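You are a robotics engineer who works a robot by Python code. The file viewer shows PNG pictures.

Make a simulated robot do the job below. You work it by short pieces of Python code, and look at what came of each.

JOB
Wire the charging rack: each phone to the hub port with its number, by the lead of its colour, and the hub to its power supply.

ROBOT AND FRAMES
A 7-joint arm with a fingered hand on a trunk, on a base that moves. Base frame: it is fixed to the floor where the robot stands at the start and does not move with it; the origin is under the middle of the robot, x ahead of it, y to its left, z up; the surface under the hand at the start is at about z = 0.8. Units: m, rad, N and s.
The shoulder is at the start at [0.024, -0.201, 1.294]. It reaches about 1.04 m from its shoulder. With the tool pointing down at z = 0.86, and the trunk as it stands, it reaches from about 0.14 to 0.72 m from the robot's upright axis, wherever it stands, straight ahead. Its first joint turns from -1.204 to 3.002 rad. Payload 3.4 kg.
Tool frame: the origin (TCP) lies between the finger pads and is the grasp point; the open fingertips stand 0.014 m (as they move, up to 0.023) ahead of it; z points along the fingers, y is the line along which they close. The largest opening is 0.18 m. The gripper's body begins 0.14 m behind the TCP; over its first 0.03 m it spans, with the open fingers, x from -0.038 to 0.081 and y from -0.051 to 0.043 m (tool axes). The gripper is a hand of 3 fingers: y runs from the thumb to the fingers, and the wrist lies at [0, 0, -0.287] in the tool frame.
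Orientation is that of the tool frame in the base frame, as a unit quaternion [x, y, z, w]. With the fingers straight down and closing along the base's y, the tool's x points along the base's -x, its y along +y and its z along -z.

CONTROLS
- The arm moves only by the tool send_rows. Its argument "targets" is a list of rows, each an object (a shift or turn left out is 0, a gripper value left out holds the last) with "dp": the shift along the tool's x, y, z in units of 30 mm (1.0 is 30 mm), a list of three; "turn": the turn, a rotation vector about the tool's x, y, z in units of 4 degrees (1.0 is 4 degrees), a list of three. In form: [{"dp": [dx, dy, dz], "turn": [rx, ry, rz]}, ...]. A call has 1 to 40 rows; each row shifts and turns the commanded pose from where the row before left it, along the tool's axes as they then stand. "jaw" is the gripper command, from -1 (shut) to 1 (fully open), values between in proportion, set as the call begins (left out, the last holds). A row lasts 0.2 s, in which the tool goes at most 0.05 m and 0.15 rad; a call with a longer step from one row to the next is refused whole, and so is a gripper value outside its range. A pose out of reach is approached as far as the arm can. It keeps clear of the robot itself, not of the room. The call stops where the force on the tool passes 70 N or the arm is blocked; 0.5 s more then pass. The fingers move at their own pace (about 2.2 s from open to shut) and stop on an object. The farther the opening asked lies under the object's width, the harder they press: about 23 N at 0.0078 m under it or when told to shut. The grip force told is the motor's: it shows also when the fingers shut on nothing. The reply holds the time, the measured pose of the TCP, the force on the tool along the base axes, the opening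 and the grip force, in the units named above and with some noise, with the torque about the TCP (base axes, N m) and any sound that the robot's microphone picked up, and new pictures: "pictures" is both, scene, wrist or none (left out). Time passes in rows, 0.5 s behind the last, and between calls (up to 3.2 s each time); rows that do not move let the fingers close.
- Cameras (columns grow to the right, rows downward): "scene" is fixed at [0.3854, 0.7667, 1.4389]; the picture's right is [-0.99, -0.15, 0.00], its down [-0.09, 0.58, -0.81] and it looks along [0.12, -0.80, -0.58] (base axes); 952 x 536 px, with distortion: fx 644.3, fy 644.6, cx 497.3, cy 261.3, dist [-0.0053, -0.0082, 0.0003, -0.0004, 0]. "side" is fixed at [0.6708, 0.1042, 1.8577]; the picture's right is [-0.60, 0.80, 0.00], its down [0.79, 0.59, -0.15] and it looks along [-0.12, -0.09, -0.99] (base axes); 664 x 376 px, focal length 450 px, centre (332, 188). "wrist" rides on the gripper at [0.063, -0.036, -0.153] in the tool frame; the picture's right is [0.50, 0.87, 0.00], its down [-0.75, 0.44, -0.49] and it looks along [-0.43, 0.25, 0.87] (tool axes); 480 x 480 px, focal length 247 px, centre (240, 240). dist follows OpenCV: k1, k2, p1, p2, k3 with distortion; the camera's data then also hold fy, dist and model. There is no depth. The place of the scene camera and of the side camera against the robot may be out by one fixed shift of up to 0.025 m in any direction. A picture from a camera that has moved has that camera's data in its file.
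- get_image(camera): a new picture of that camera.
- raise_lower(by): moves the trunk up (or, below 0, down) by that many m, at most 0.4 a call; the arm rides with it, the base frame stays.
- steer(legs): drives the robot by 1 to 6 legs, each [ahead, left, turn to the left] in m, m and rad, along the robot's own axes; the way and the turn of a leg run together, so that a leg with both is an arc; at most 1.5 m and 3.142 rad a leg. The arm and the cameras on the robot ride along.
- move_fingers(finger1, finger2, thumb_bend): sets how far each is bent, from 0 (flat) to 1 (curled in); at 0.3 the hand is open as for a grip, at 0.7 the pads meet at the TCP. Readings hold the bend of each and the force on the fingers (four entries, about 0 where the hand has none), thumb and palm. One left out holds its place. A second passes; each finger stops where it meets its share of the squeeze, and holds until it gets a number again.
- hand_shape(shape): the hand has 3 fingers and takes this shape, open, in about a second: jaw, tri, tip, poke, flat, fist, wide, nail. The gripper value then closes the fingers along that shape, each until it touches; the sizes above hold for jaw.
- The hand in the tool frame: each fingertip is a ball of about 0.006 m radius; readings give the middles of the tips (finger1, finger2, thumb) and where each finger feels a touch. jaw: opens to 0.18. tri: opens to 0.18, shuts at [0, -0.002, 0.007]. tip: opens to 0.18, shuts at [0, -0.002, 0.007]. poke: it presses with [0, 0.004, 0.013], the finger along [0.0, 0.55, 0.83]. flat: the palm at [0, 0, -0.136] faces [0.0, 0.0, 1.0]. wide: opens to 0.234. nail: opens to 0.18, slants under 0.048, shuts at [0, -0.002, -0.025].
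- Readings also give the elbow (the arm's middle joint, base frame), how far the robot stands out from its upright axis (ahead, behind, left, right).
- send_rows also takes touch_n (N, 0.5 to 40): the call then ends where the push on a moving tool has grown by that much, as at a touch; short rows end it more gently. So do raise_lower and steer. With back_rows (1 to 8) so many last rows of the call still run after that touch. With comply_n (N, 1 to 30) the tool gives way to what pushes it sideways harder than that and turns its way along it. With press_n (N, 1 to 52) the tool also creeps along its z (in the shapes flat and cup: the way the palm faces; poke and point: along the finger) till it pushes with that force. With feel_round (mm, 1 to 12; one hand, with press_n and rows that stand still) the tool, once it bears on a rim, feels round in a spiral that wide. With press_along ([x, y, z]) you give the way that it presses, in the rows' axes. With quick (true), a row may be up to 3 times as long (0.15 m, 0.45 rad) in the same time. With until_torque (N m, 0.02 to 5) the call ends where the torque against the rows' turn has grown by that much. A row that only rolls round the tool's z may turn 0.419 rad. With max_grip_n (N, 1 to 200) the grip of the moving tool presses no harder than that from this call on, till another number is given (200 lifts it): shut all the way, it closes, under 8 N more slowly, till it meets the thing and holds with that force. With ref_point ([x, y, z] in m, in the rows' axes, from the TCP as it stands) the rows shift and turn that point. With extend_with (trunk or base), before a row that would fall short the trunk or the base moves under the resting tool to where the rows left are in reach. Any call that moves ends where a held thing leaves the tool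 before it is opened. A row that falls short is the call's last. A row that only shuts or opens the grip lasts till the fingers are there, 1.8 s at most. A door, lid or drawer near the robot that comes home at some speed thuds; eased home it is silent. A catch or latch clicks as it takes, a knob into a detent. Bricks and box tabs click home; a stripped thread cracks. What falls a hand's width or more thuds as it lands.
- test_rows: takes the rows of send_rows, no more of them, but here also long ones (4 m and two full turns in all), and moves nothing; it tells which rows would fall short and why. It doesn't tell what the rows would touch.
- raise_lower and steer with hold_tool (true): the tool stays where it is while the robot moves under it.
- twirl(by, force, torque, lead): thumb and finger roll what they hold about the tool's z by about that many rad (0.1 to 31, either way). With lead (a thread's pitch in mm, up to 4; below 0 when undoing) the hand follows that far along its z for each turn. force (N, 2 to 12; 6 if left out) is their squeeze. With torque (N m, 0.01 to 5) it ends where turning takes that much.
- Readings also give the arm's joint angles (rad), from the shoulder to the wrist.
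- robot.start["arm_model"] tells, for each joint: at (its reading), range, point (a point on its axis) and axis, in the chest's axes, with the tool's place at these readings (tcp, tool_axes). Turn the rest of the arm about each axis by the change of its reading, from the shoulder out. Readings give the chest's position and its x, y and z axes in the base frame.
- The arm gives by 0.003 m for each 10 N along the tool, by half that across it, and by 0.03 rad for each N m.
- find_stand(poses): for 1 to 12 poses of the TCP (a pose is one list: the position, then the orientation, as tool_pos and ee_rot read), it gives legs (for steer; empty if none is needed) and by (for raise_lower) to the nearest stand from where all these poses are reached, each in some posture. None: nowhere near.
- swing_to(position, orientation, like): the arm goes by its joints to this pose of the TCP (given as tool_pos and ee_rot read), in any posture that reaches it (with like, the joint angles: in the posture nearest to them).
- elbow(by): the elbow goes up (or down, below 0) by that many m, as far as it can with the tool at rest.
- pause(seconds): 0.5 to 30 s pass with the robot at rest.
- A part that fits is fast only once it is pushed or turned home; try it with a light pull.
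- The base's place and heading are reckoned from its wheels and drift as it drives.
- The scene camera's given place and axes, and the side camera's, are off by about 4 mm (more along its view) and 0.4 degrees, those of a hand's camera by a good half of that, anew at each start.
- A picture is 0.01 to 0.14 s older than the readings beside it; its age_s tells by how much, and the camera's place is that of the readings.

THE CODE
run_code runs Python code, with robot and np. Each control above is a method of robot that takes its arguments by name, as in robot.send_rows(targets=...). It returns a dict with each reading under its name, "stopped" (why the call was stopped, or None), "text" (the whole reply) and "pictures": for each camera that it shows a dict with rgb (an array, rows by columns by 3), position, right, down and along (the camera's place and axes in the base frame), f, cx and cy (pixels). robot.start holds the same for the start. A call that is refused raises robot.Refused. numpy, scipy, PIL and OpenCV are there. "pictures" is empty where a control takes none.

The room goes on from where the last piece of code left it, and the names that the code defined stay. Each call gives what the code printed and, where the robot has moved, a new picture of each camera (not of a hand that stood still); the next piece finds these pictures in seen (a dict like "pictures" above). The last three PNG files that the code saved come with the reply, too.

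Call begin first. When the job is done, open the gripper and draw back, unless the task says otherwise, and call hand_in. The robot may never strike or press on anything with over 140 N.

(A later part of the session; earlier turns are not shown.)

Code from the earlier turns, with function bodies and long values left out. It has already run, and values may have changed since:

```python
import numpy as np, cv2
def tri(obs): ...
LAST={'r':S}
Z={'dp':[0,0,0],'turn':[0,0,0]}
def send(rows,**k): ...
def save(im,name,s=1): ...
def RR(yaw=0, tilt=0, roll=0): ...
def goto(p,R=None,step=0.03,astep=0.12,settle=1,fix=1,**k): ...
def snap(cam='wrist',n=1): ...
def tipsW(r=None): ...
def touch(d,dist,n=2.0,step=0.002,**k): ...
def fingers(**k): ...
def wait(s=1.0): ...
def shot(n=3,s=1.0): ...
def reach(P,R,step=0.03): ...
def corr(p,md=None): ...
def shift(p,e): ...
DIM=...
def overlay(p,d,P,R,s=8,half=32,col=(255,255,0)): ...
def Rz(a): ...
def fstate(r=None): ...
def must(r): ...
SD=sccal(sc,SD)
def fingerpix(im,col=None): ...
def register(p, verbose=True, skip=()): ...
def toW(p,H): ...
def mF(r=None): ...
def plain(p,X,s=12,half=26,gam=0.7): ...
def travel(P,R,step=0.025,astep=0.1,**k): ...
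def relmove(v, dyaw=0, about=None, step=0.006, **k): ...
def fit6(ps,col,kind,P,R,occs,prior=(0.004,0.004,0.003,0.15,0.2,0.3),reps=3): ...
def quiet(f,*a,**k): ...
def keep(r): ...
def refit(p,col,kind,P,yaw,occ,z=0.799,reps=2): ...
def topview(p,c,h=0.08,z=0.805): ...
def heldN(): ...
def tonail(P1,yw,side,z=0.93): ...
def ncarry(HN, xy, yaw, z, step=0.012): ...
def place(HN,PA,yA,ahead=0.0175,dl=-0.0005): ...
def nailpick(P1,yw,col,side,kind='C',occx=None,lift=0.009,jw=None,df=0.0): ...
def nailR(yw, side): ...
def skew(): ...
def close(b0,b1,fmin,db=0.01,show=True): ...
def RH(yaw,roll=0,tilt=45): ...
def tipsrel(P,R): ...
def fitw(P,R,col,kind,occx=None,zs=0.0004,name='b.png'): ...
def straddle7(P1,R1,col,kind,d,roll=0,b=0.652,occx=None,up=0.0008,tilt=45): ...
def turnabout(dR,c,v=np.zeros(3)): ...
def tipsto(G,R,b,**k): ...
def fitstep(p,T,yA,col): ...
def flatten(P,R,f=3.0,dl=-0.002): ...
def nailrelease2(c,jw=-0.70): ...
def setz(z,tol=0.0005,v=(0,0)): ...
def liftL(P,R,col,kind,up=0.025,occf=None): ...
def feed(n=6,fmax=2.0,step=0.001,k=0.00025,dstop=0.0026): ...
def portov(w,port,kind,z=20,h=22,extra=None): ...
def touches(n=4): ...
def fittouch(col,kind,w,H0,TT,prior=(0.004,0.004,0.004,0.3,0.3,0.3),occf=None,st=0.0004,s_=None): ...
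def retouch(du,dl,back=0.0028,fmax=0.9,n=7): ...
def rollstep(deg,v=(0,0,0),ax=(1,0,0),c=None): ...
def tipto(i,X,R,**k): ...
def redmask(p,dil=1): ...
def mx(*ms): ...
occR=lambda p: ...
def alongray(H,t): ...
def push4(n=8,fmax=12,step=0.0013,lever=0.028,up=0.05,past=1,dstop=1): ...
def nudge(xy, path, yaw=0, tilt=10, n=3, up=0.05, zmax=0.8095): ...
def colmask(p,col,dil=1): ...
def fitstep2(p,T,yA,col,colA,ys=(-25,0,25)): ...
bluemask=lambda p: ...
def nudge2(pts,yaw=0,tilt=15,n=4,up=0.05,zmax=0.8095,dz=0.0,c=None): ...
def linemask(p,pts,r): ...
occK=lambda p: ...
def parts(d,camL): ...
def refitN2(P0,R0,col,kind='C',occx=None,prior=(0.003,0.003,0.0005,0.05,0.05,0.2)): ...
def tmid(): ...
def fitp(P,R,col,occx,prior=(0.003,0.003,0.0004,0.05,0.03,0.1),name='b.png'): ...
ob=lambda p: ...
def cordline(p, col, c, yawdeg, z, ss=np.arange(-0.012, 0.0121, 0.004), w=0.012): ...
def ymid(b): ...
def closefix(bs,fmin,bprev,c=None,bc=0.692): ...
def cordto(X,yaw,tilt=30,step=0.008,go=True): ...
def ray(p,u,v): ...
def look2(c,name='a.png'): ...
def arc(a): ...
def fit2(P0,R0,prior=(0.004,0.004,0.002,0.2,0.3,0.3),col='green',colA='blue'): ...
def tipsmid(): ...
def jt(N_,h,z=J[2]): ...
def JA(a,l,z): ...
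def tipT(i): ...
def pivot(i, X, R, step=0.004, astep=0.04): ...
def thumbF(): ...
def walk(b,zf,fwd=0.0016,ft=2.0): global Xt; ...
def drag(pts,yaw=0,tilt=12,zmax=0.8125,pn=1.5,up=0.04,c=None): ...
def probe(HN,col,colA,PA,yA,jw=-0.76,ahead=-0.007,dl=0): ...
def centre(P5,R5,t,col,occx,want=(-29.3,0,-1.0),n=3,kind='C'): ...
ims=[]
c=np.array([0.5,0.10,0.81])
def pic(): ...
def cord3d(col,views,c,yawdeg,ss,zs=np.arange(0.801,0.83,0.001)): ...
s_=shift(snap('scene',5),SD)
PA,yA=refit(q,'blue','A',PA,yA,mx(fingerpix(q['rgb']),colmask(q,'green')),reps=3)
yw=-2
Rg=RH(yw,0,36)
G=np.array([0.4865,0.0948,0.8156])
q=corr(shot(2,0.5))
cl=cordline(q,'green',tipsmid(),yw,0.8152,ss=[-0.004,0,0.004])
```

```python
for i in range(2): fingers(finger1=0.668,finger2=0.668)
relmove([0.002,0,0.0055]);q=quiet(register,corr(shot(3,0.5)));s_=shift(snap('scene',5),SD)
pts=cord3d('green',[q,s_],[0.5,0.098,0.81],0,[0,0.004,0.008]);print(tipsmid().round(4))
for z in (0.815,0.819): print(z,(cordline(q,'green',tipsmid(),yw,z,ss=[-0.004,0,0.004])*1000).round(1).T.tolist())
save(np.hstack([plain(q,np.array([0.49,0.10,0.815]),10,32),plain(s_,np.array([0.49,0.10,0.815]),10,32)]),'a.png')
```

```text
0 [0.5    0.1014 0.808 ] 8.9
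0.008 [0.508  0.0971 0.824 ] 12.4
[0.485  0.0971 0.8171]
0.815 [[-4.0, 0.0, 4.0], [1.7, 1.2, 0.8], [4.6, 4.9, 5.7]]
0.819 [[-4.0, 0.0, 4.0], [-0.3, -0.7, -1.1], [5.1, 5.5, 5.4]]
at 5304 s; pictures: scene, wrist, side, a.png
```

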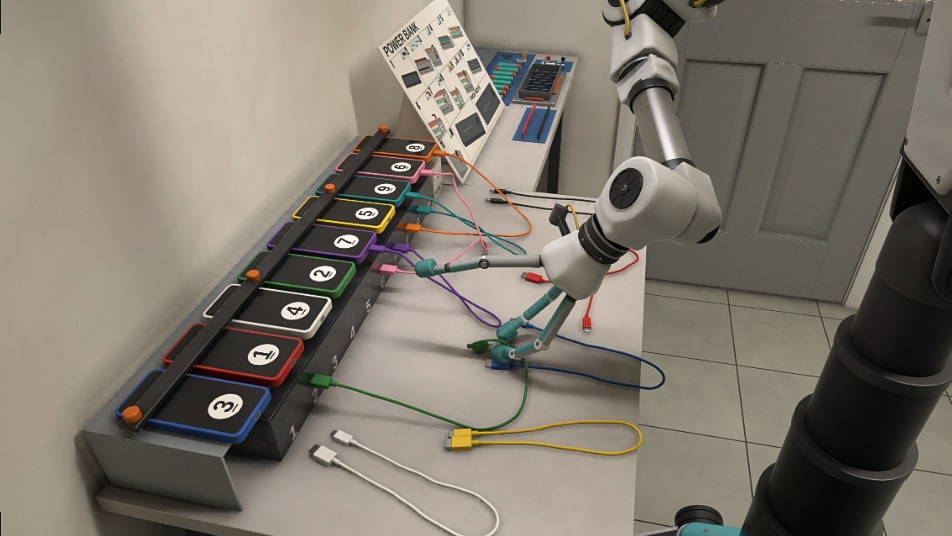

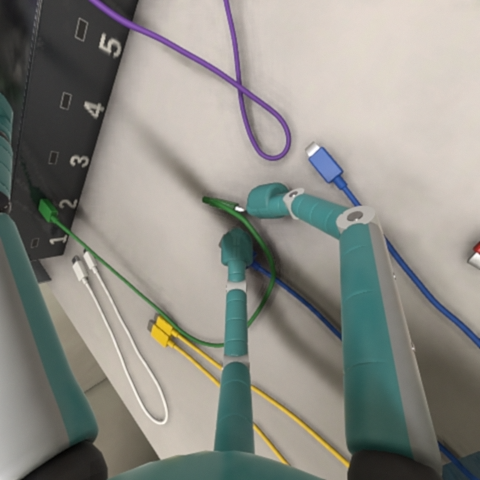

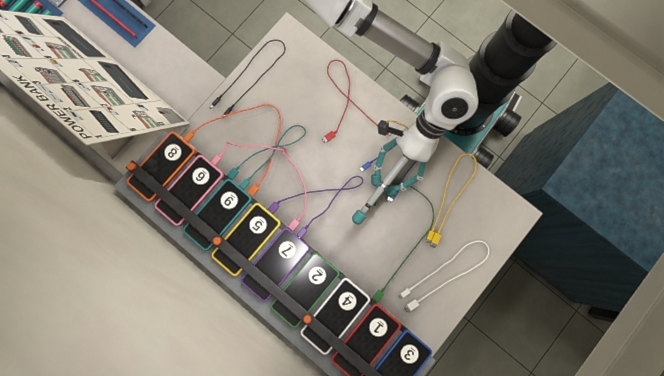

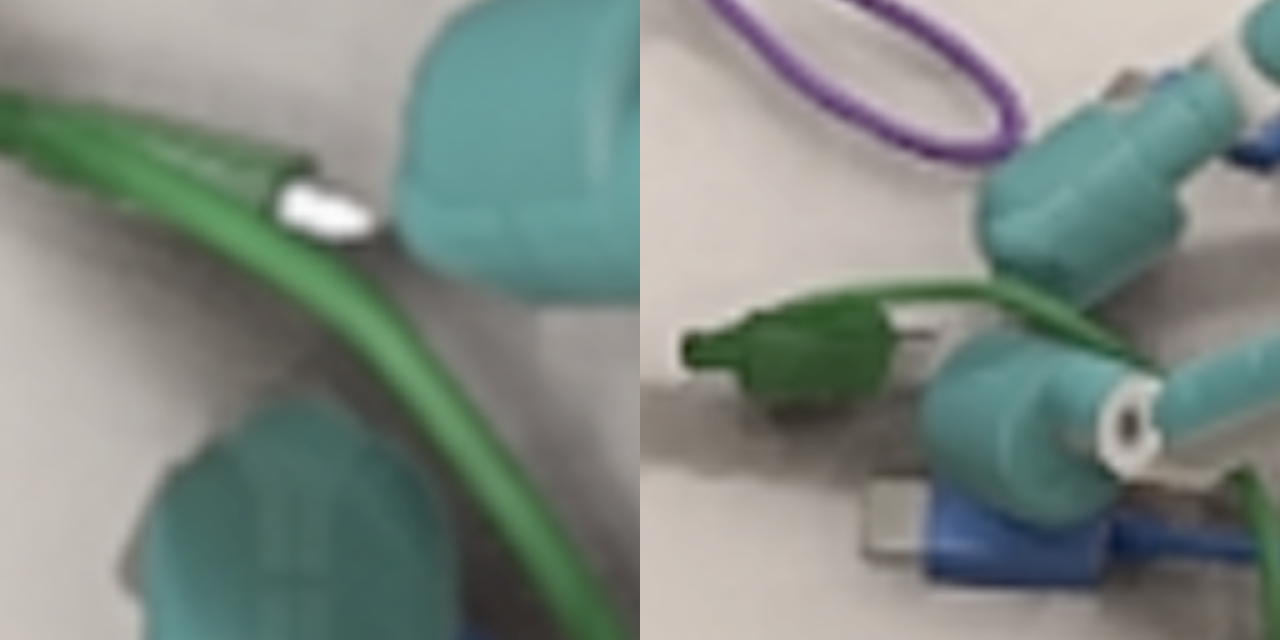

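```python
relmove([0,0,-0.0012]);print(tipsmid().round(4))
for b in (0.682,0.692,0.70,0.706): close(b,b,3)
T_=np.array(LAST['r']['fingertips']);gap=(T_[0,0]-T_[1,0])*1e3-12;print(gap,tipsmid().round(4))
if gap>1.5:
    m=tipsmid();cordto(m+[0,0,0.025],-2,tilt=36,step=0.004);cordto(m+[0.02,0.005,0.048],-8,tilt=44,step=0.004);wait(1)
    w,s_=look2(tipsmid()+[0.035,0.005,-0.025])
```

```text
[0.4853 0.0962 0.8144]
0.682 [[8.9, 5.3, 8.4], [-9.8, 5.2, 7.2]] [0.1, 0.1] [0.68, 0.68] [0.8144 0.8154]
0.692 [[7.4, 4.9, 8.3], [-7.2, 4.7, 7.3]] [0.1, 0.0] [0.69, 0.69] [0.8147 0.8156]
0.7 [[7.2, 4.2, 8.7], [-6.4, 3.5, 7.4]] [0.0, 0.0] [0.69, 0.69] [0.8148 0.8162]
0.706 [[7.2, 4.2, 8.7], [-6.4, 3.5, 7.4]] [0.0, 0.1] [0.69, 0.69] [0.8148 0.8162]
1.6000000000000014 [0.488  0.0958 0.8164]
gap 1.6 [-0.5, -0.6, -0.4]
gap 1.6 [0.6, -0.1, -0.7]
wrist px=(194+u/10,173+v/10) scene px=(424+(u-640)/10,296+v/10)
at 5315 s; pictures: scene, wrist, side, a.png
```

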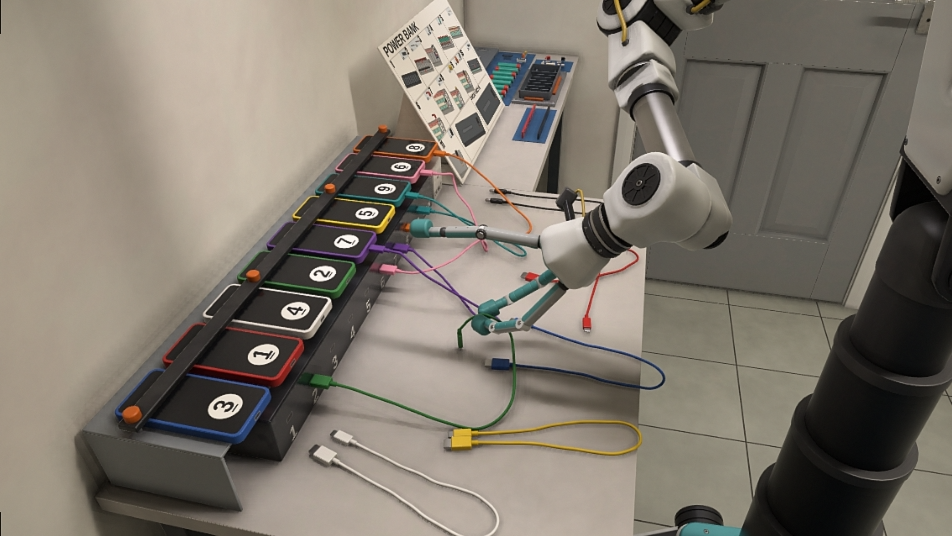

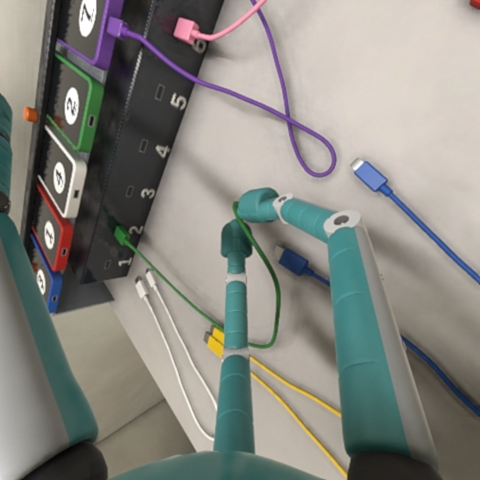

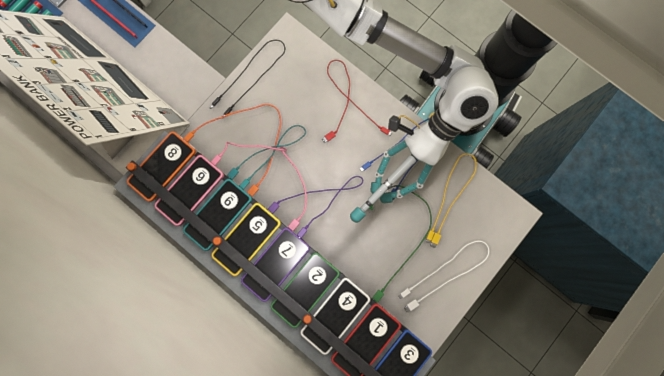

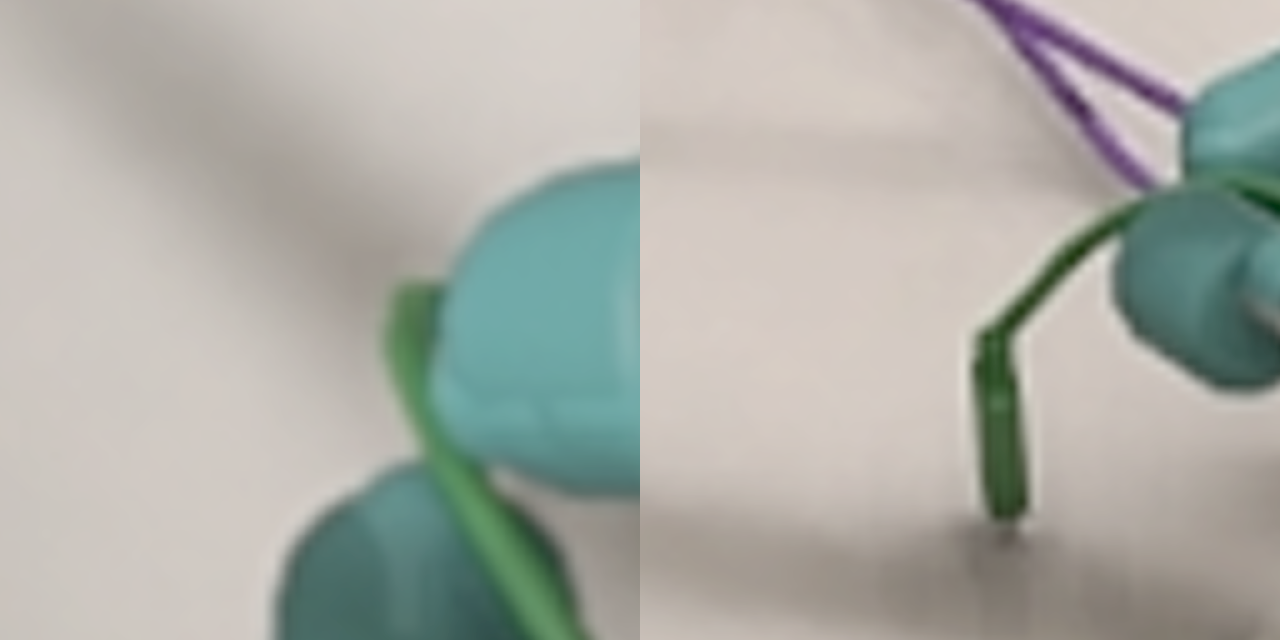

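```python
J,e=tri([(w,235.3,203),(s_,459.3,329.5)]);dJ=J-tipsmid();print(J.round(4),e.round(4),dJ.round(4))
N=np.array([0.556,0.104,0.7997])
def arc(a,h=0.05):
    a=np.radians(a);return N+0.0354*np.array([-np.cos(a)*np.cos(h),-np.cos(a)*np.sin(h),np.sin(a)])+[0,0,0.0012*np.cos(a)]
cordto(J+[0,0,0.006]-dJ,-8,tilt=44,step=0.003);cordto(arc(90)+[0.001,0,0.005]-dJ,-8,tilt=44,step=0.003)
for a in (85,72,58,45,30,15,3): cordto(arc(a)-[0,0,0.002]-dJ,-8,tilt=44,step=0.003)
w,s_=look2(np.array([0.525,0.104,0.81]));print(tipsmid())
```

```text
[0.5396 0.1018 0.8338] [0.0001 0.0001] [ 0.0314  0.0005 -0.0313]
gap 1.6 [-0.5, -0.5, -0.7]
gap 1.6 [0.9, 0.2, -0.1]
gap 1.6 [-0.1, -0.6, -0.7]
gap 1.6 [0.1, -0.3, 0.1]
gap 1.6 [-0.6, -0.4, 0.5]
gap 1.6 [0.3, -0.1, -0.2]
gap 1.6 [0.0, -0.4, 0.1]
gap 1.6 [-0.9, -0.5, 0.0]
gap 1.6 [-0.1, -0.2, 0.5]
wrist px=(192+u/10,167+v/10) scene px=(438+(u-640)/10,313+v/10)
[0.4883 0.1017 0.8323]
at 5329 s; pictures: scene, wrist, side, a.png
```

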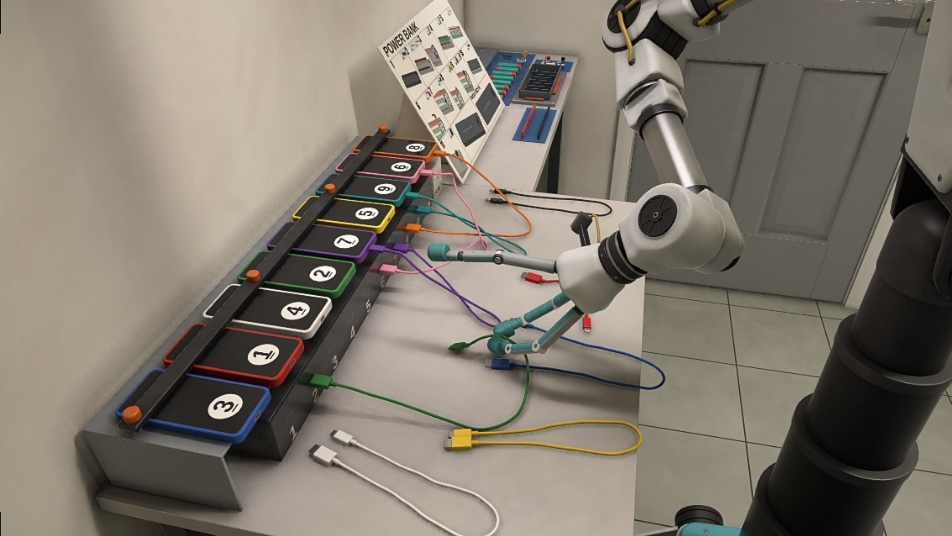

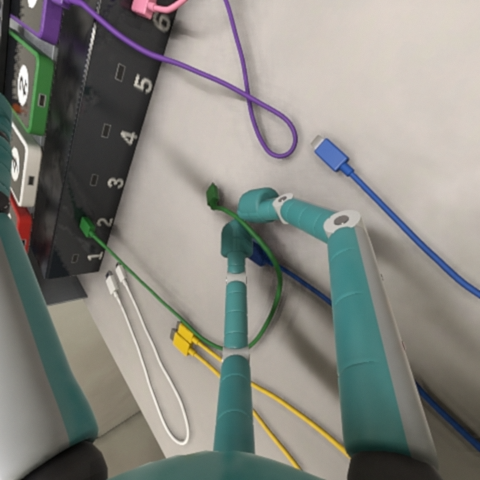

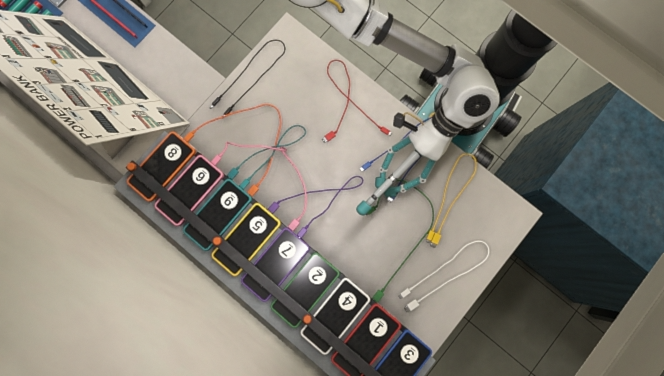

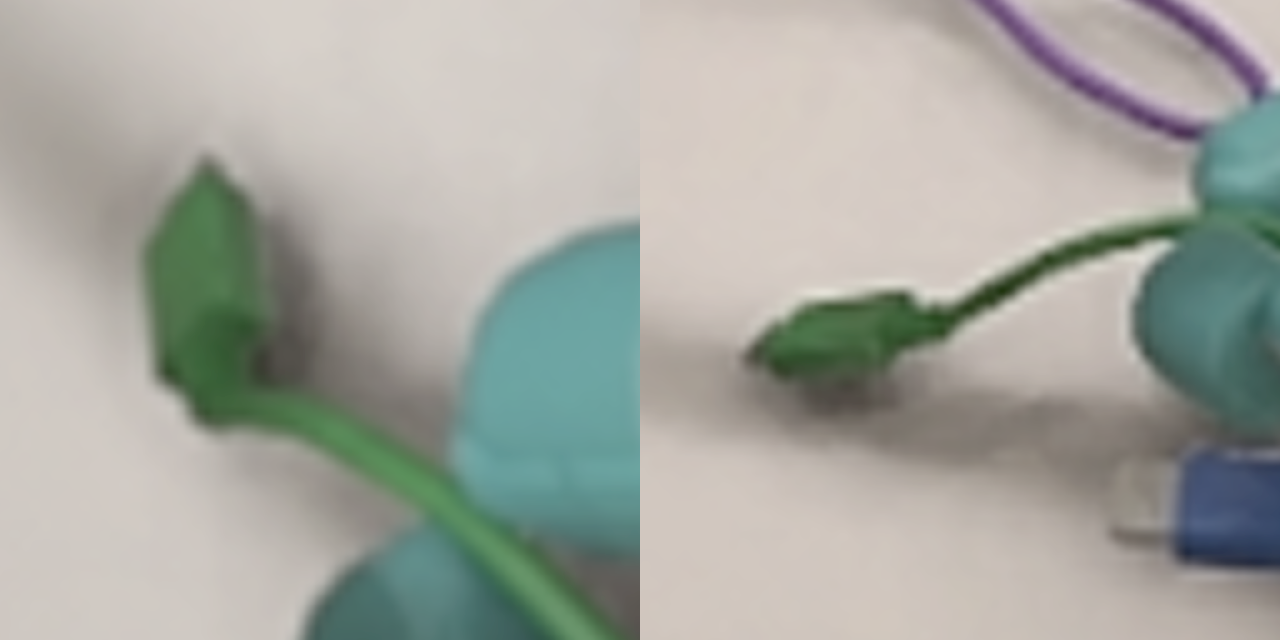

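```python
m=tipsmid();cordto(m+[-0.003,-0.002,-0.007],-8,tilt=44,step=0.003);cordto(m+[-0.004,-0.003,-0.0135],-8,tilt=44,step=0.003)
ims=[];c=np.array([0.515,0.10,0.81]);pic()
for b in (0.685,0.66,0.62):
    fingers(finger1=b,finger2=b)
    if b!=0.66: pic()
relmove([0,0,0.02],step=0.004);pic();save(np.hstack(ims),'b.png')
relmove([-0.03,0,0.02],step=0.01)
for i in range(2): fingers(finger1=0.4,finger2=0.4)
q=corr(shot(3,0.6));save(topview(q,(0.51,0.10),0.12,0.803),'a.png')
```

```text
gap 1.6 [-0.8, 0.1, -0.1]
gap 1.6 [0.1, 0.1, -0.4]
at 5341 s; pictures: scene, wrist, side, b.png, a.png
```

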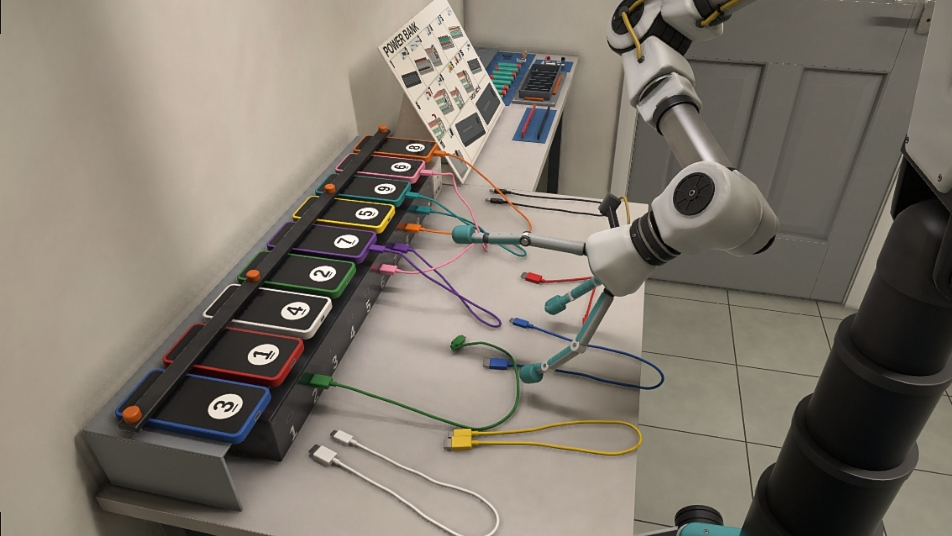

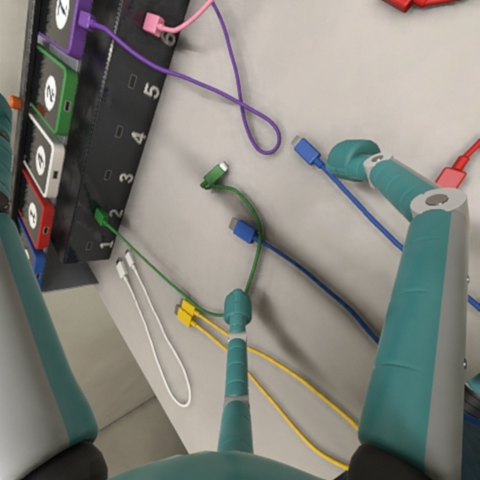

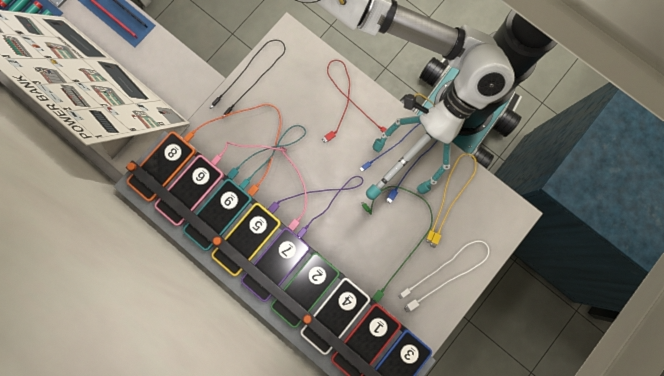

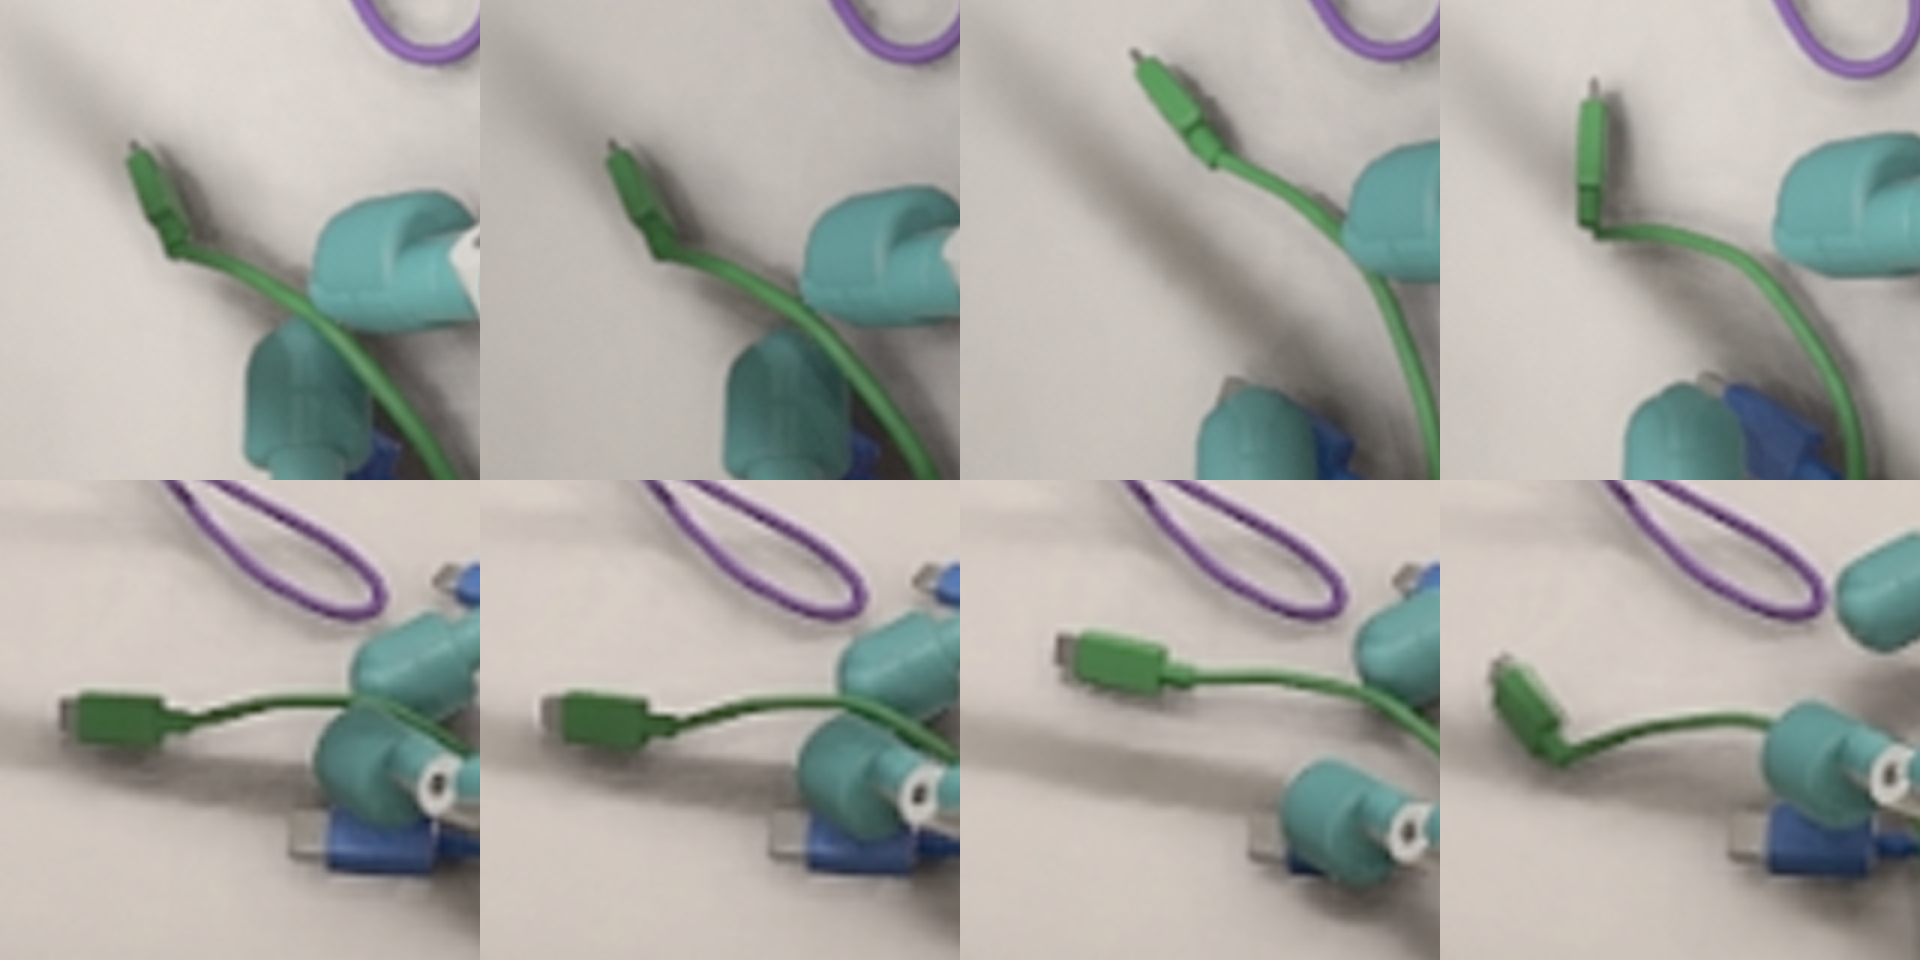

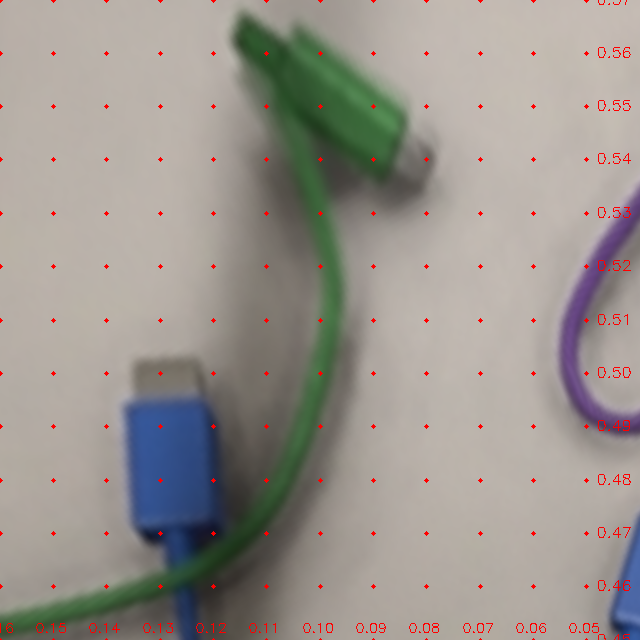

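```python
relmove([0,0,0.03],step=0.01);keep(robot.hand_shape(shape='poke'));wait(0.6)
R=RR(0,12,-90);b=np.array([0,0,0.0073]);G=np.array([0.523,0.080,0.8095])
travel(G+[0,0,0.05]-R.apply(b),R);must(goto(G-R.apply(b),R,fix=1,step=0.005));print(tipsW().round(4))
ims=[];c=np.array([0.56,0.10,0.805])
for X in ([0.543,0.086],[0.558,0.084],[0.572,0.086],[0.584,0.092]):
    v=np.r_[X,0.8095]-tipsW()[2];relmove(v,step=0.003);ims.append(np.vstack([plain(corr(snap('wrist',1)),c,4,60),plain(shift(snap('scene',2),SD),c,6,40)]))
relmove([-0.002,-0.004,0.004]);relmove([0,0,0.03],step=0.008);relmove([-0.07,0.05,0.03],step=0.012);save(np.hstack(ims),'b.png')
q=corr(shot(3,0.6));save(topview(q,(0.55,0.10),0.14,0.803),'a.png')
```

```text
[[0.5044 0.0643 0.861 ]
 [0.5042 0.0894 0.8604]
 [0.5232 0.0767 0.8105]]
at 5362 s; pictures: scene, wrist, side, b.png, a.png
```

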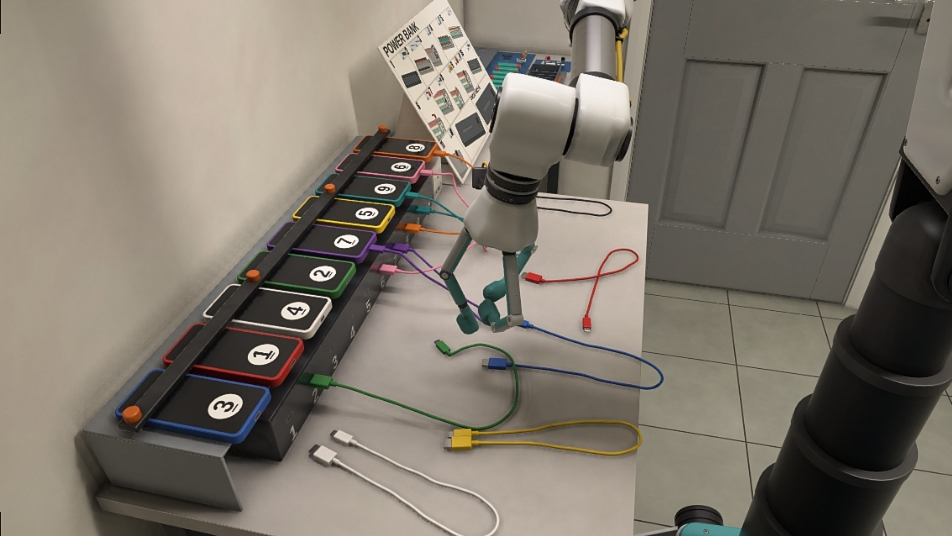

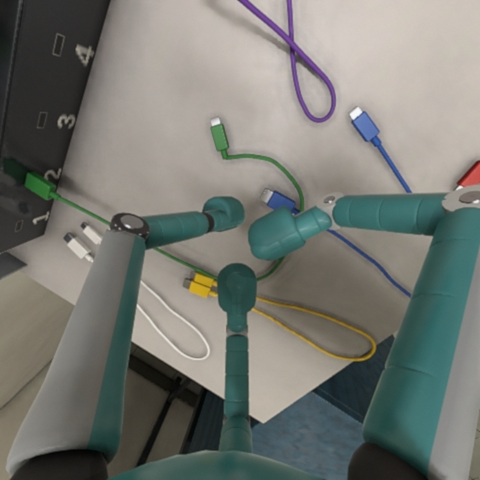

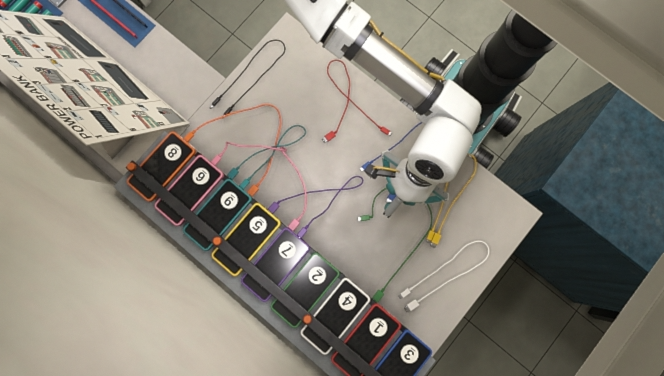

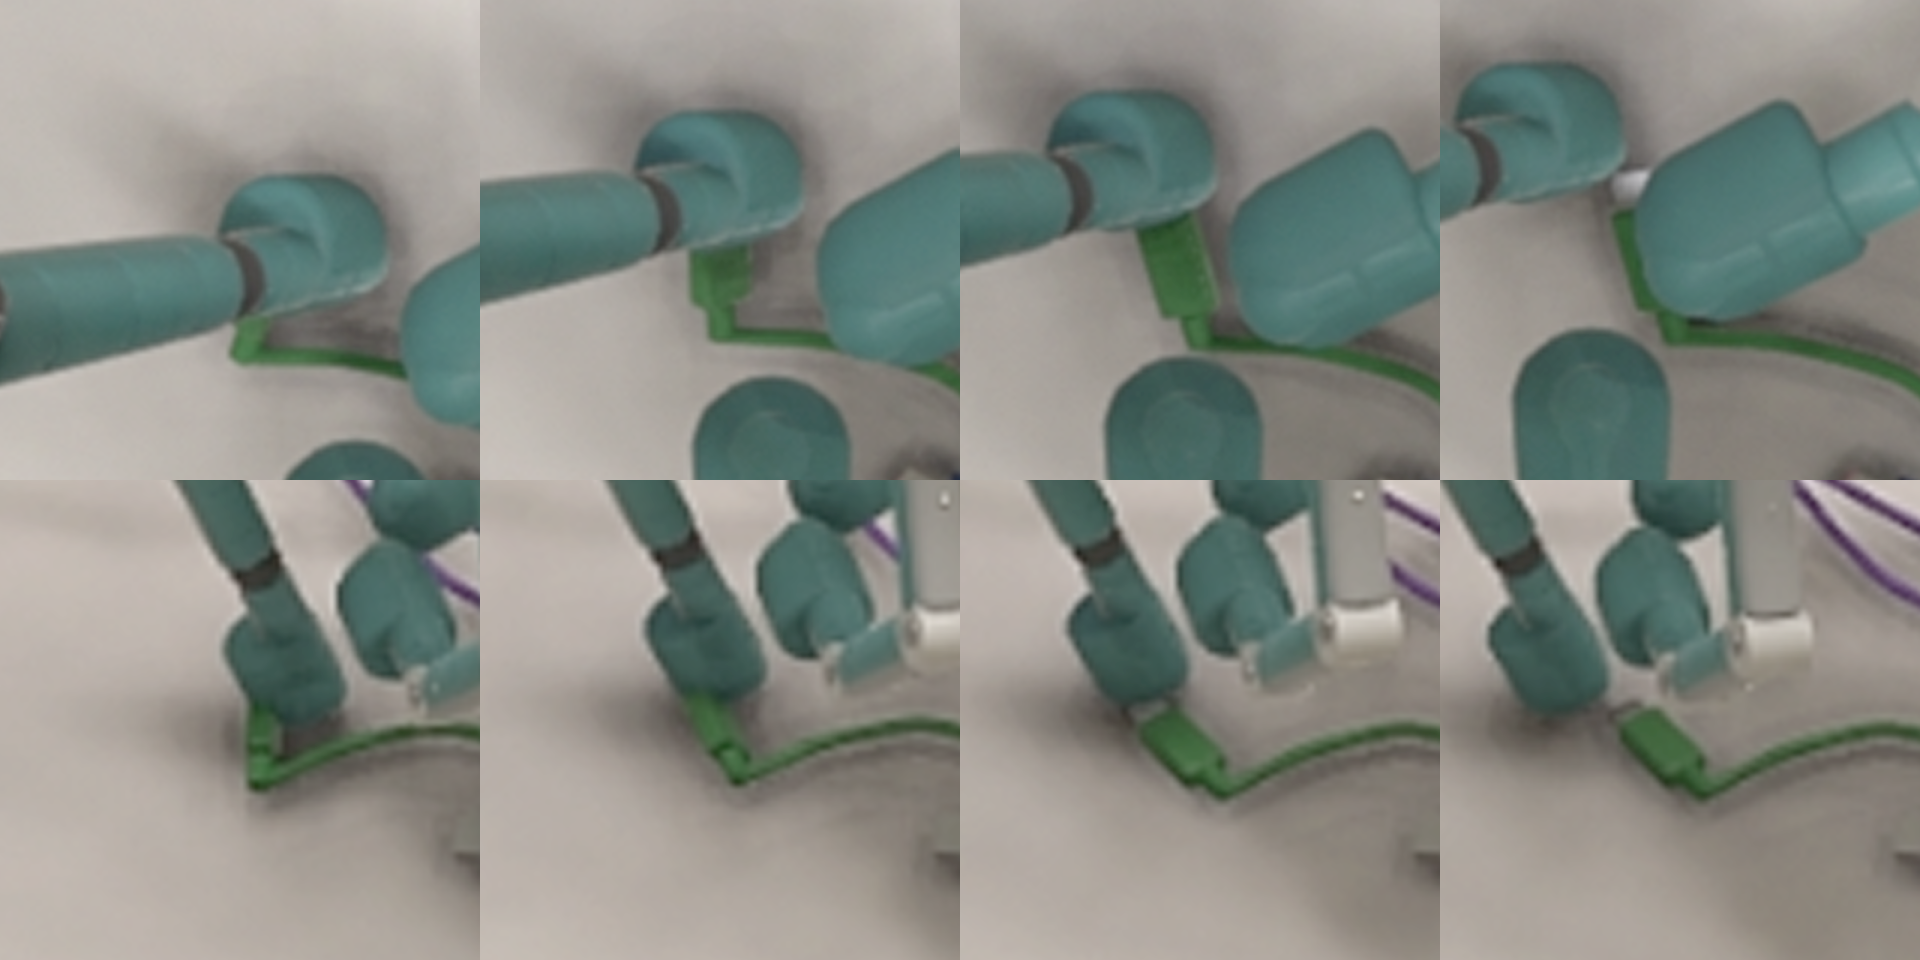

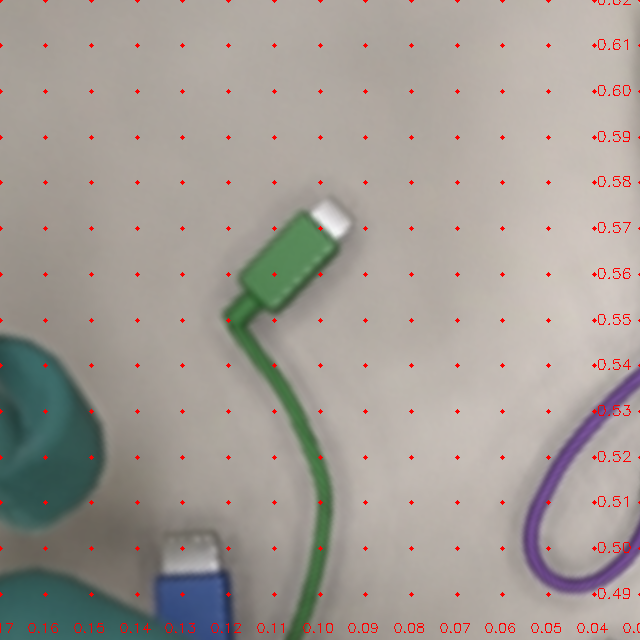

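```python
DIM['C']['Lc']=0.0005
PC,yC=refit(q,'green','C',np.array([0.570,0.100,0.8022]),np.radians(-43),mx(fingerpix(q['rgb']),colmask(q,'blue')),reps=3)
PA,yA=refit(q,'blue','A',np.array([0.494,0.128,0.8025]),0.05,mx(fingerpix(q['rgb']),colmask(q,'green')),reps=3)
R,b=nailR(np.radians(20),2);print(reach(np.array([0.48,0.125,0.79]),R))
tonail(PC,yC,2)
HN=nailpick(PC+Rz(yC).apply([-0.001,0,0]),yC,'green',2,occx=ob)
```

```text
refit green C [0.5704 0.0996] -42.7 rms 5.7
refit blue A [0.4946 0.1279] 3.5 rms 3.7
(True, 'every row is in reach')
q [1.35, 0.55, -1.7, 1.88, 1.3, -1.4, -1.55] elbow [0.38, -0.22, 1.29]
refit green C [0.569  0.0998] -43.0 rms 4.4
recheck [-0.3 -1.7  0. ]
down True [0.8072 0.8073 0.8069]
tips [[15.3, 8.0, -25.1], [-14.5, 9.2, -25.2], [0.6, -17.0, -25.1]] f 0.0 0.1 4.6 g 0.0 w 0.0214 F [0.77, 0.02, 3.29] z 0.7816
tips [[11.8, 6.7, -25.0], [-9.7, 5.7, -25.7], [0.4, -12.4, -26.4]] f 7.5 3.6 4.1 g 4.9 w 0.0142 F [-0.47, -0.23, 4.7] z 0.7809
tips [[11.8, 6.7, -25.0], [-9.9, 6.4, -25.3], [0.0, -11.1, -26.3]] f 4.8 3.1 2.7 g 4.7 w 0.0136 F [0.55, -0.09, -0.25] z 0.7872
[[0.0094, 0.0039, -0.025], [-0.0071, 0.0065, -0.0237], [0.0035, -0.0084, -0.0254]]
pose [0.568  0.0965 0.8089] yaw,pitch(down),roll [-51.4  -0.8  -1. ] rms 4.6
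at 5383 s; pictures: scene, wrist, side, a.png
```

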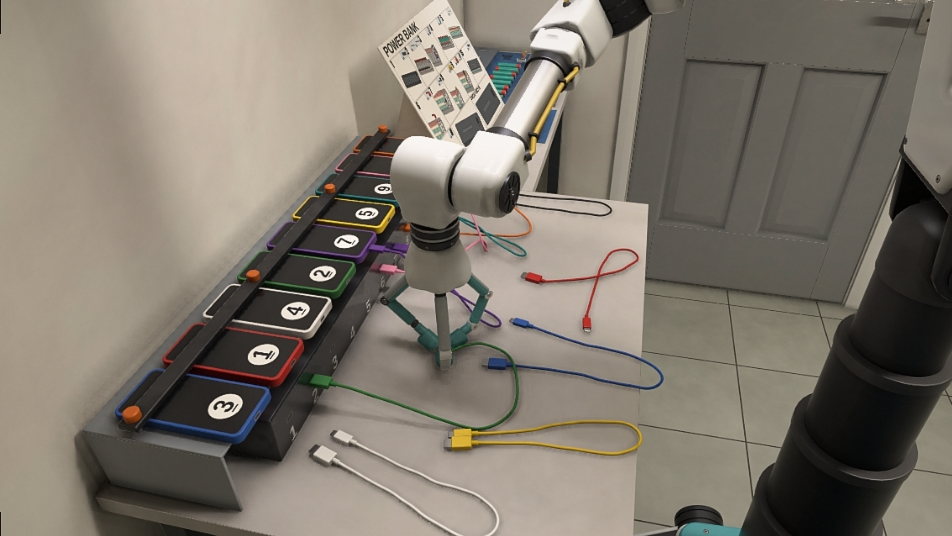

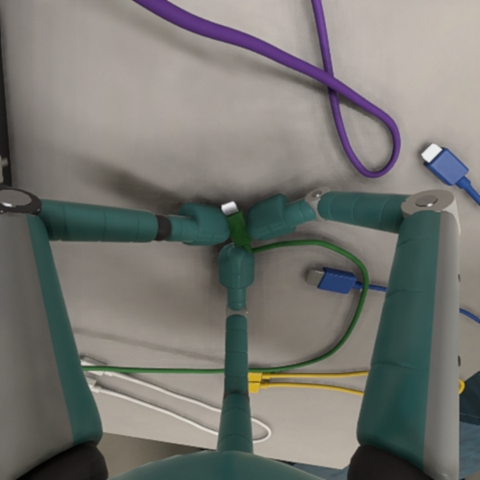

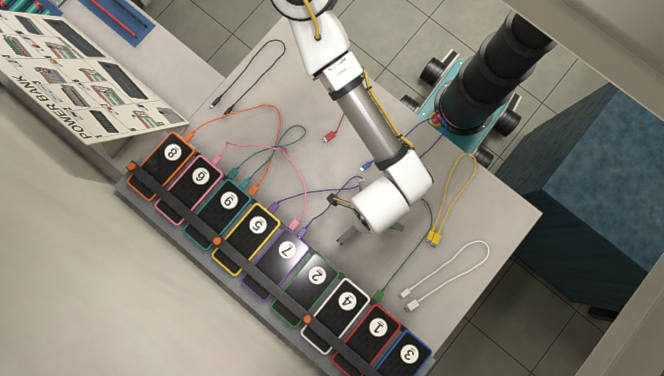

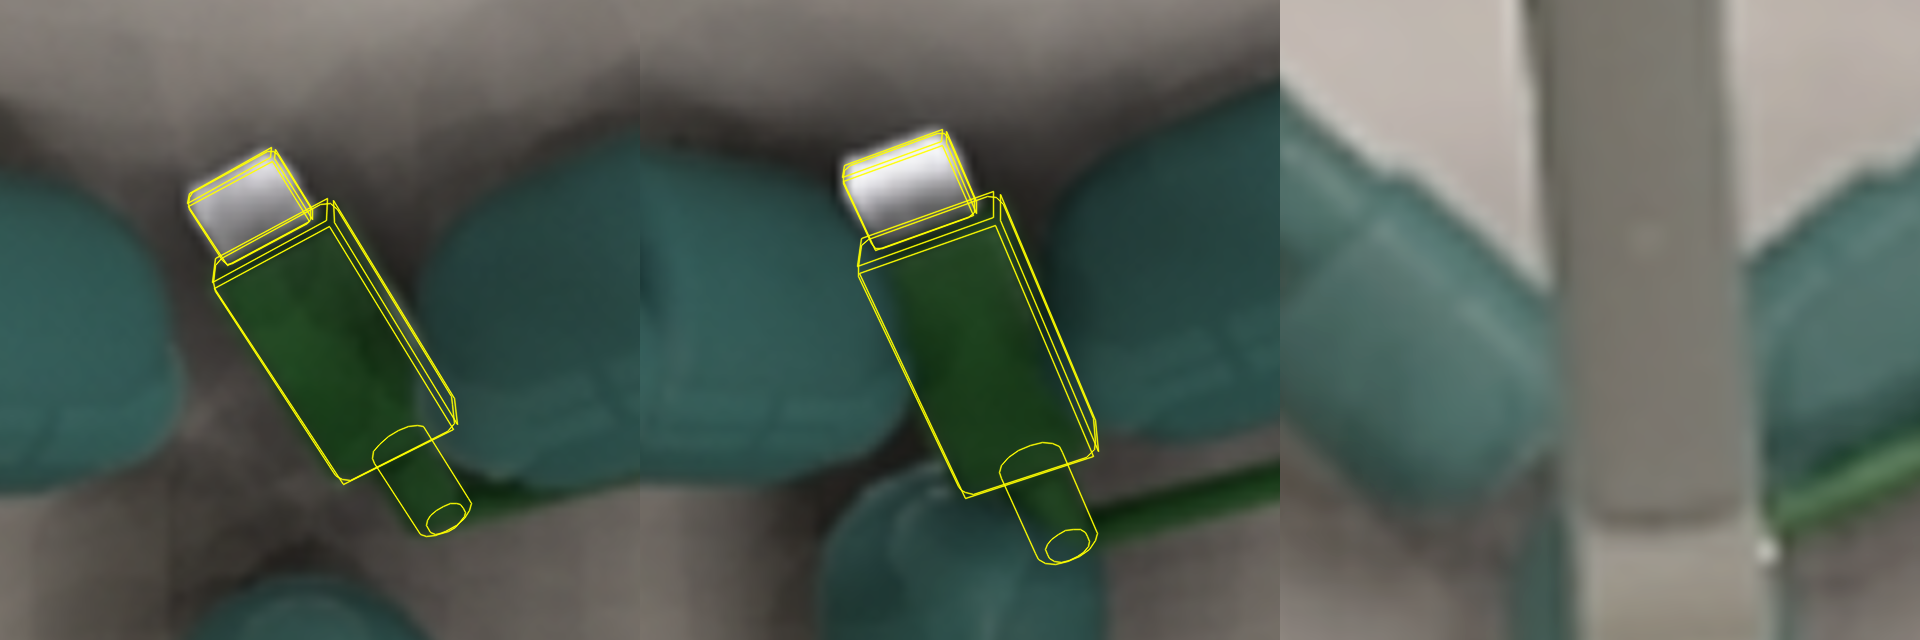

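```python
def todown(ztip=0.8158):
    for k in range(3):
        if tipsW()[:,2].mean()<ztip+0.0008: break
        r=touch([0,0,-1],tipsW()[:,2].mean()-ztip+0.0008,n=1.0+0.5*k,step=0.0008)
    print('on step',tipsW()[:,2].round(4),mF(wait(0.5)).round(1))
def probe(HN,col,colA,PA,yA,jw=-0.76,ahead=-0.007,dl=0,dyaw=0):
    yc=yA+np.radians(dyaw);Pc=PA+Rz(yA).apply([ahead-0.011,dl,0])+Rz(yc).apply([0.011,0,0])
    T=place(HN,Pc,yc,ahead=0,dl=0);todown()
    c=T-Rz(yA).apply([0.016,0,-0.008]);q0=corr(shot(2,0.5));P0,R0=toW(q0,HN);P0[2]=0.8097
    oc=lambda q:mx(fingerpix(q['rgb']),colmask(q,colA,0)) if colA!=col else fingerpix(q['rgb'])
    send([Z]*5,jaw=jw);fstate();q1=corr(shot(2,1.0));P1,R1=fit6([q1],col,'C',P0,R0,[oc(q1)],prior=(0.004,0.004,0.0004,0.03,0.03,0.3))
    print('moved',(R0.inv().apply(P1-P0)*1000).round(1),np.degrees((R1*R0.inv()).as_euler('ZYX')[0]).round(1),'rel A',(Rz(-yA).apply(P1-PA)*1000).round(1))
    save(np.hstack([plain(q0,c,10,32),plain(q1,c,10,32),overlay(q1,DIM['C'],P1,R1,10,32)]),'b.png');return P1,R1
relmove([0,0,0.014]);heldN()
ncarry(HN,(0.555,0.125),0,0.825,step=0.008)
ncarry(HN,(0.50,0.145),18,0.825,step=0.008)
ncarry(HN,(0.44,0.155),18,0.825,step=0.008);wait(1);s1=snap('scene',1)
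q=corr(shot(2,0.5));PA,yA=refit(q,'blue','A',PA,yA,mx(fingerpix(q['rgb']),colmask(q,'green')),reps=3)
ncarry(HN,(0.475,0.135),15,0.825,step=0.008)
HN,q=refitN2(*toW(corr(shot(1,0.5)),HN),'green',occx=ob)
save(np.hstack([s1['rgb'][200:536,300:700],snap('scene',1)['rgb'][200:536,300:700]]),'a.png')
```

```text
tips [[12.6, 6.0, -24.8], [-9.9, 6.4, -25.3], [0.6, -12.6, -25.9]] f 5.8 3.2 3.3 g 4.7 w 0.0135 F [-0.1, 0.3, 0.0] z 0.8037
tips [[11.8, 6.9, -25.1], [-11.0, 5.8, -25.4], [0.6, -12.6, -25.9]] f 5.2 3.2 3.0 g 4.8 w 0.0131 F [-0.3, 0.5, 0.5] z 0.8053
tips [[11.8, 6.9, -25.1], [-9.7, 6.9, -25.4], [0.6, -12.6, -25.9]] f 6.0 3.9 3.2 g 5.0 w 0.0134 F [0.4, 0.4, -0.1] z 0.8016
refit blue A [0.4947 0.1276] 3.2 rms 5.1
tips [[11.8, 6.9, -25.1], [-9.7, 6.9, -25.4], [0.6, -12.6, -25.9]] f 5.8 3.8 3.1 g 5.2 w 0.0134 F [0.5, 0.3, 0.0] z 0.8037
pose [0.4742 0.1361 0.8254] yaw,pitch(down),roll [16.1 -1.7 -0.2] rms 3.2
at 5398 s; pictures: scene, wrist, side, b.png, a.png
```

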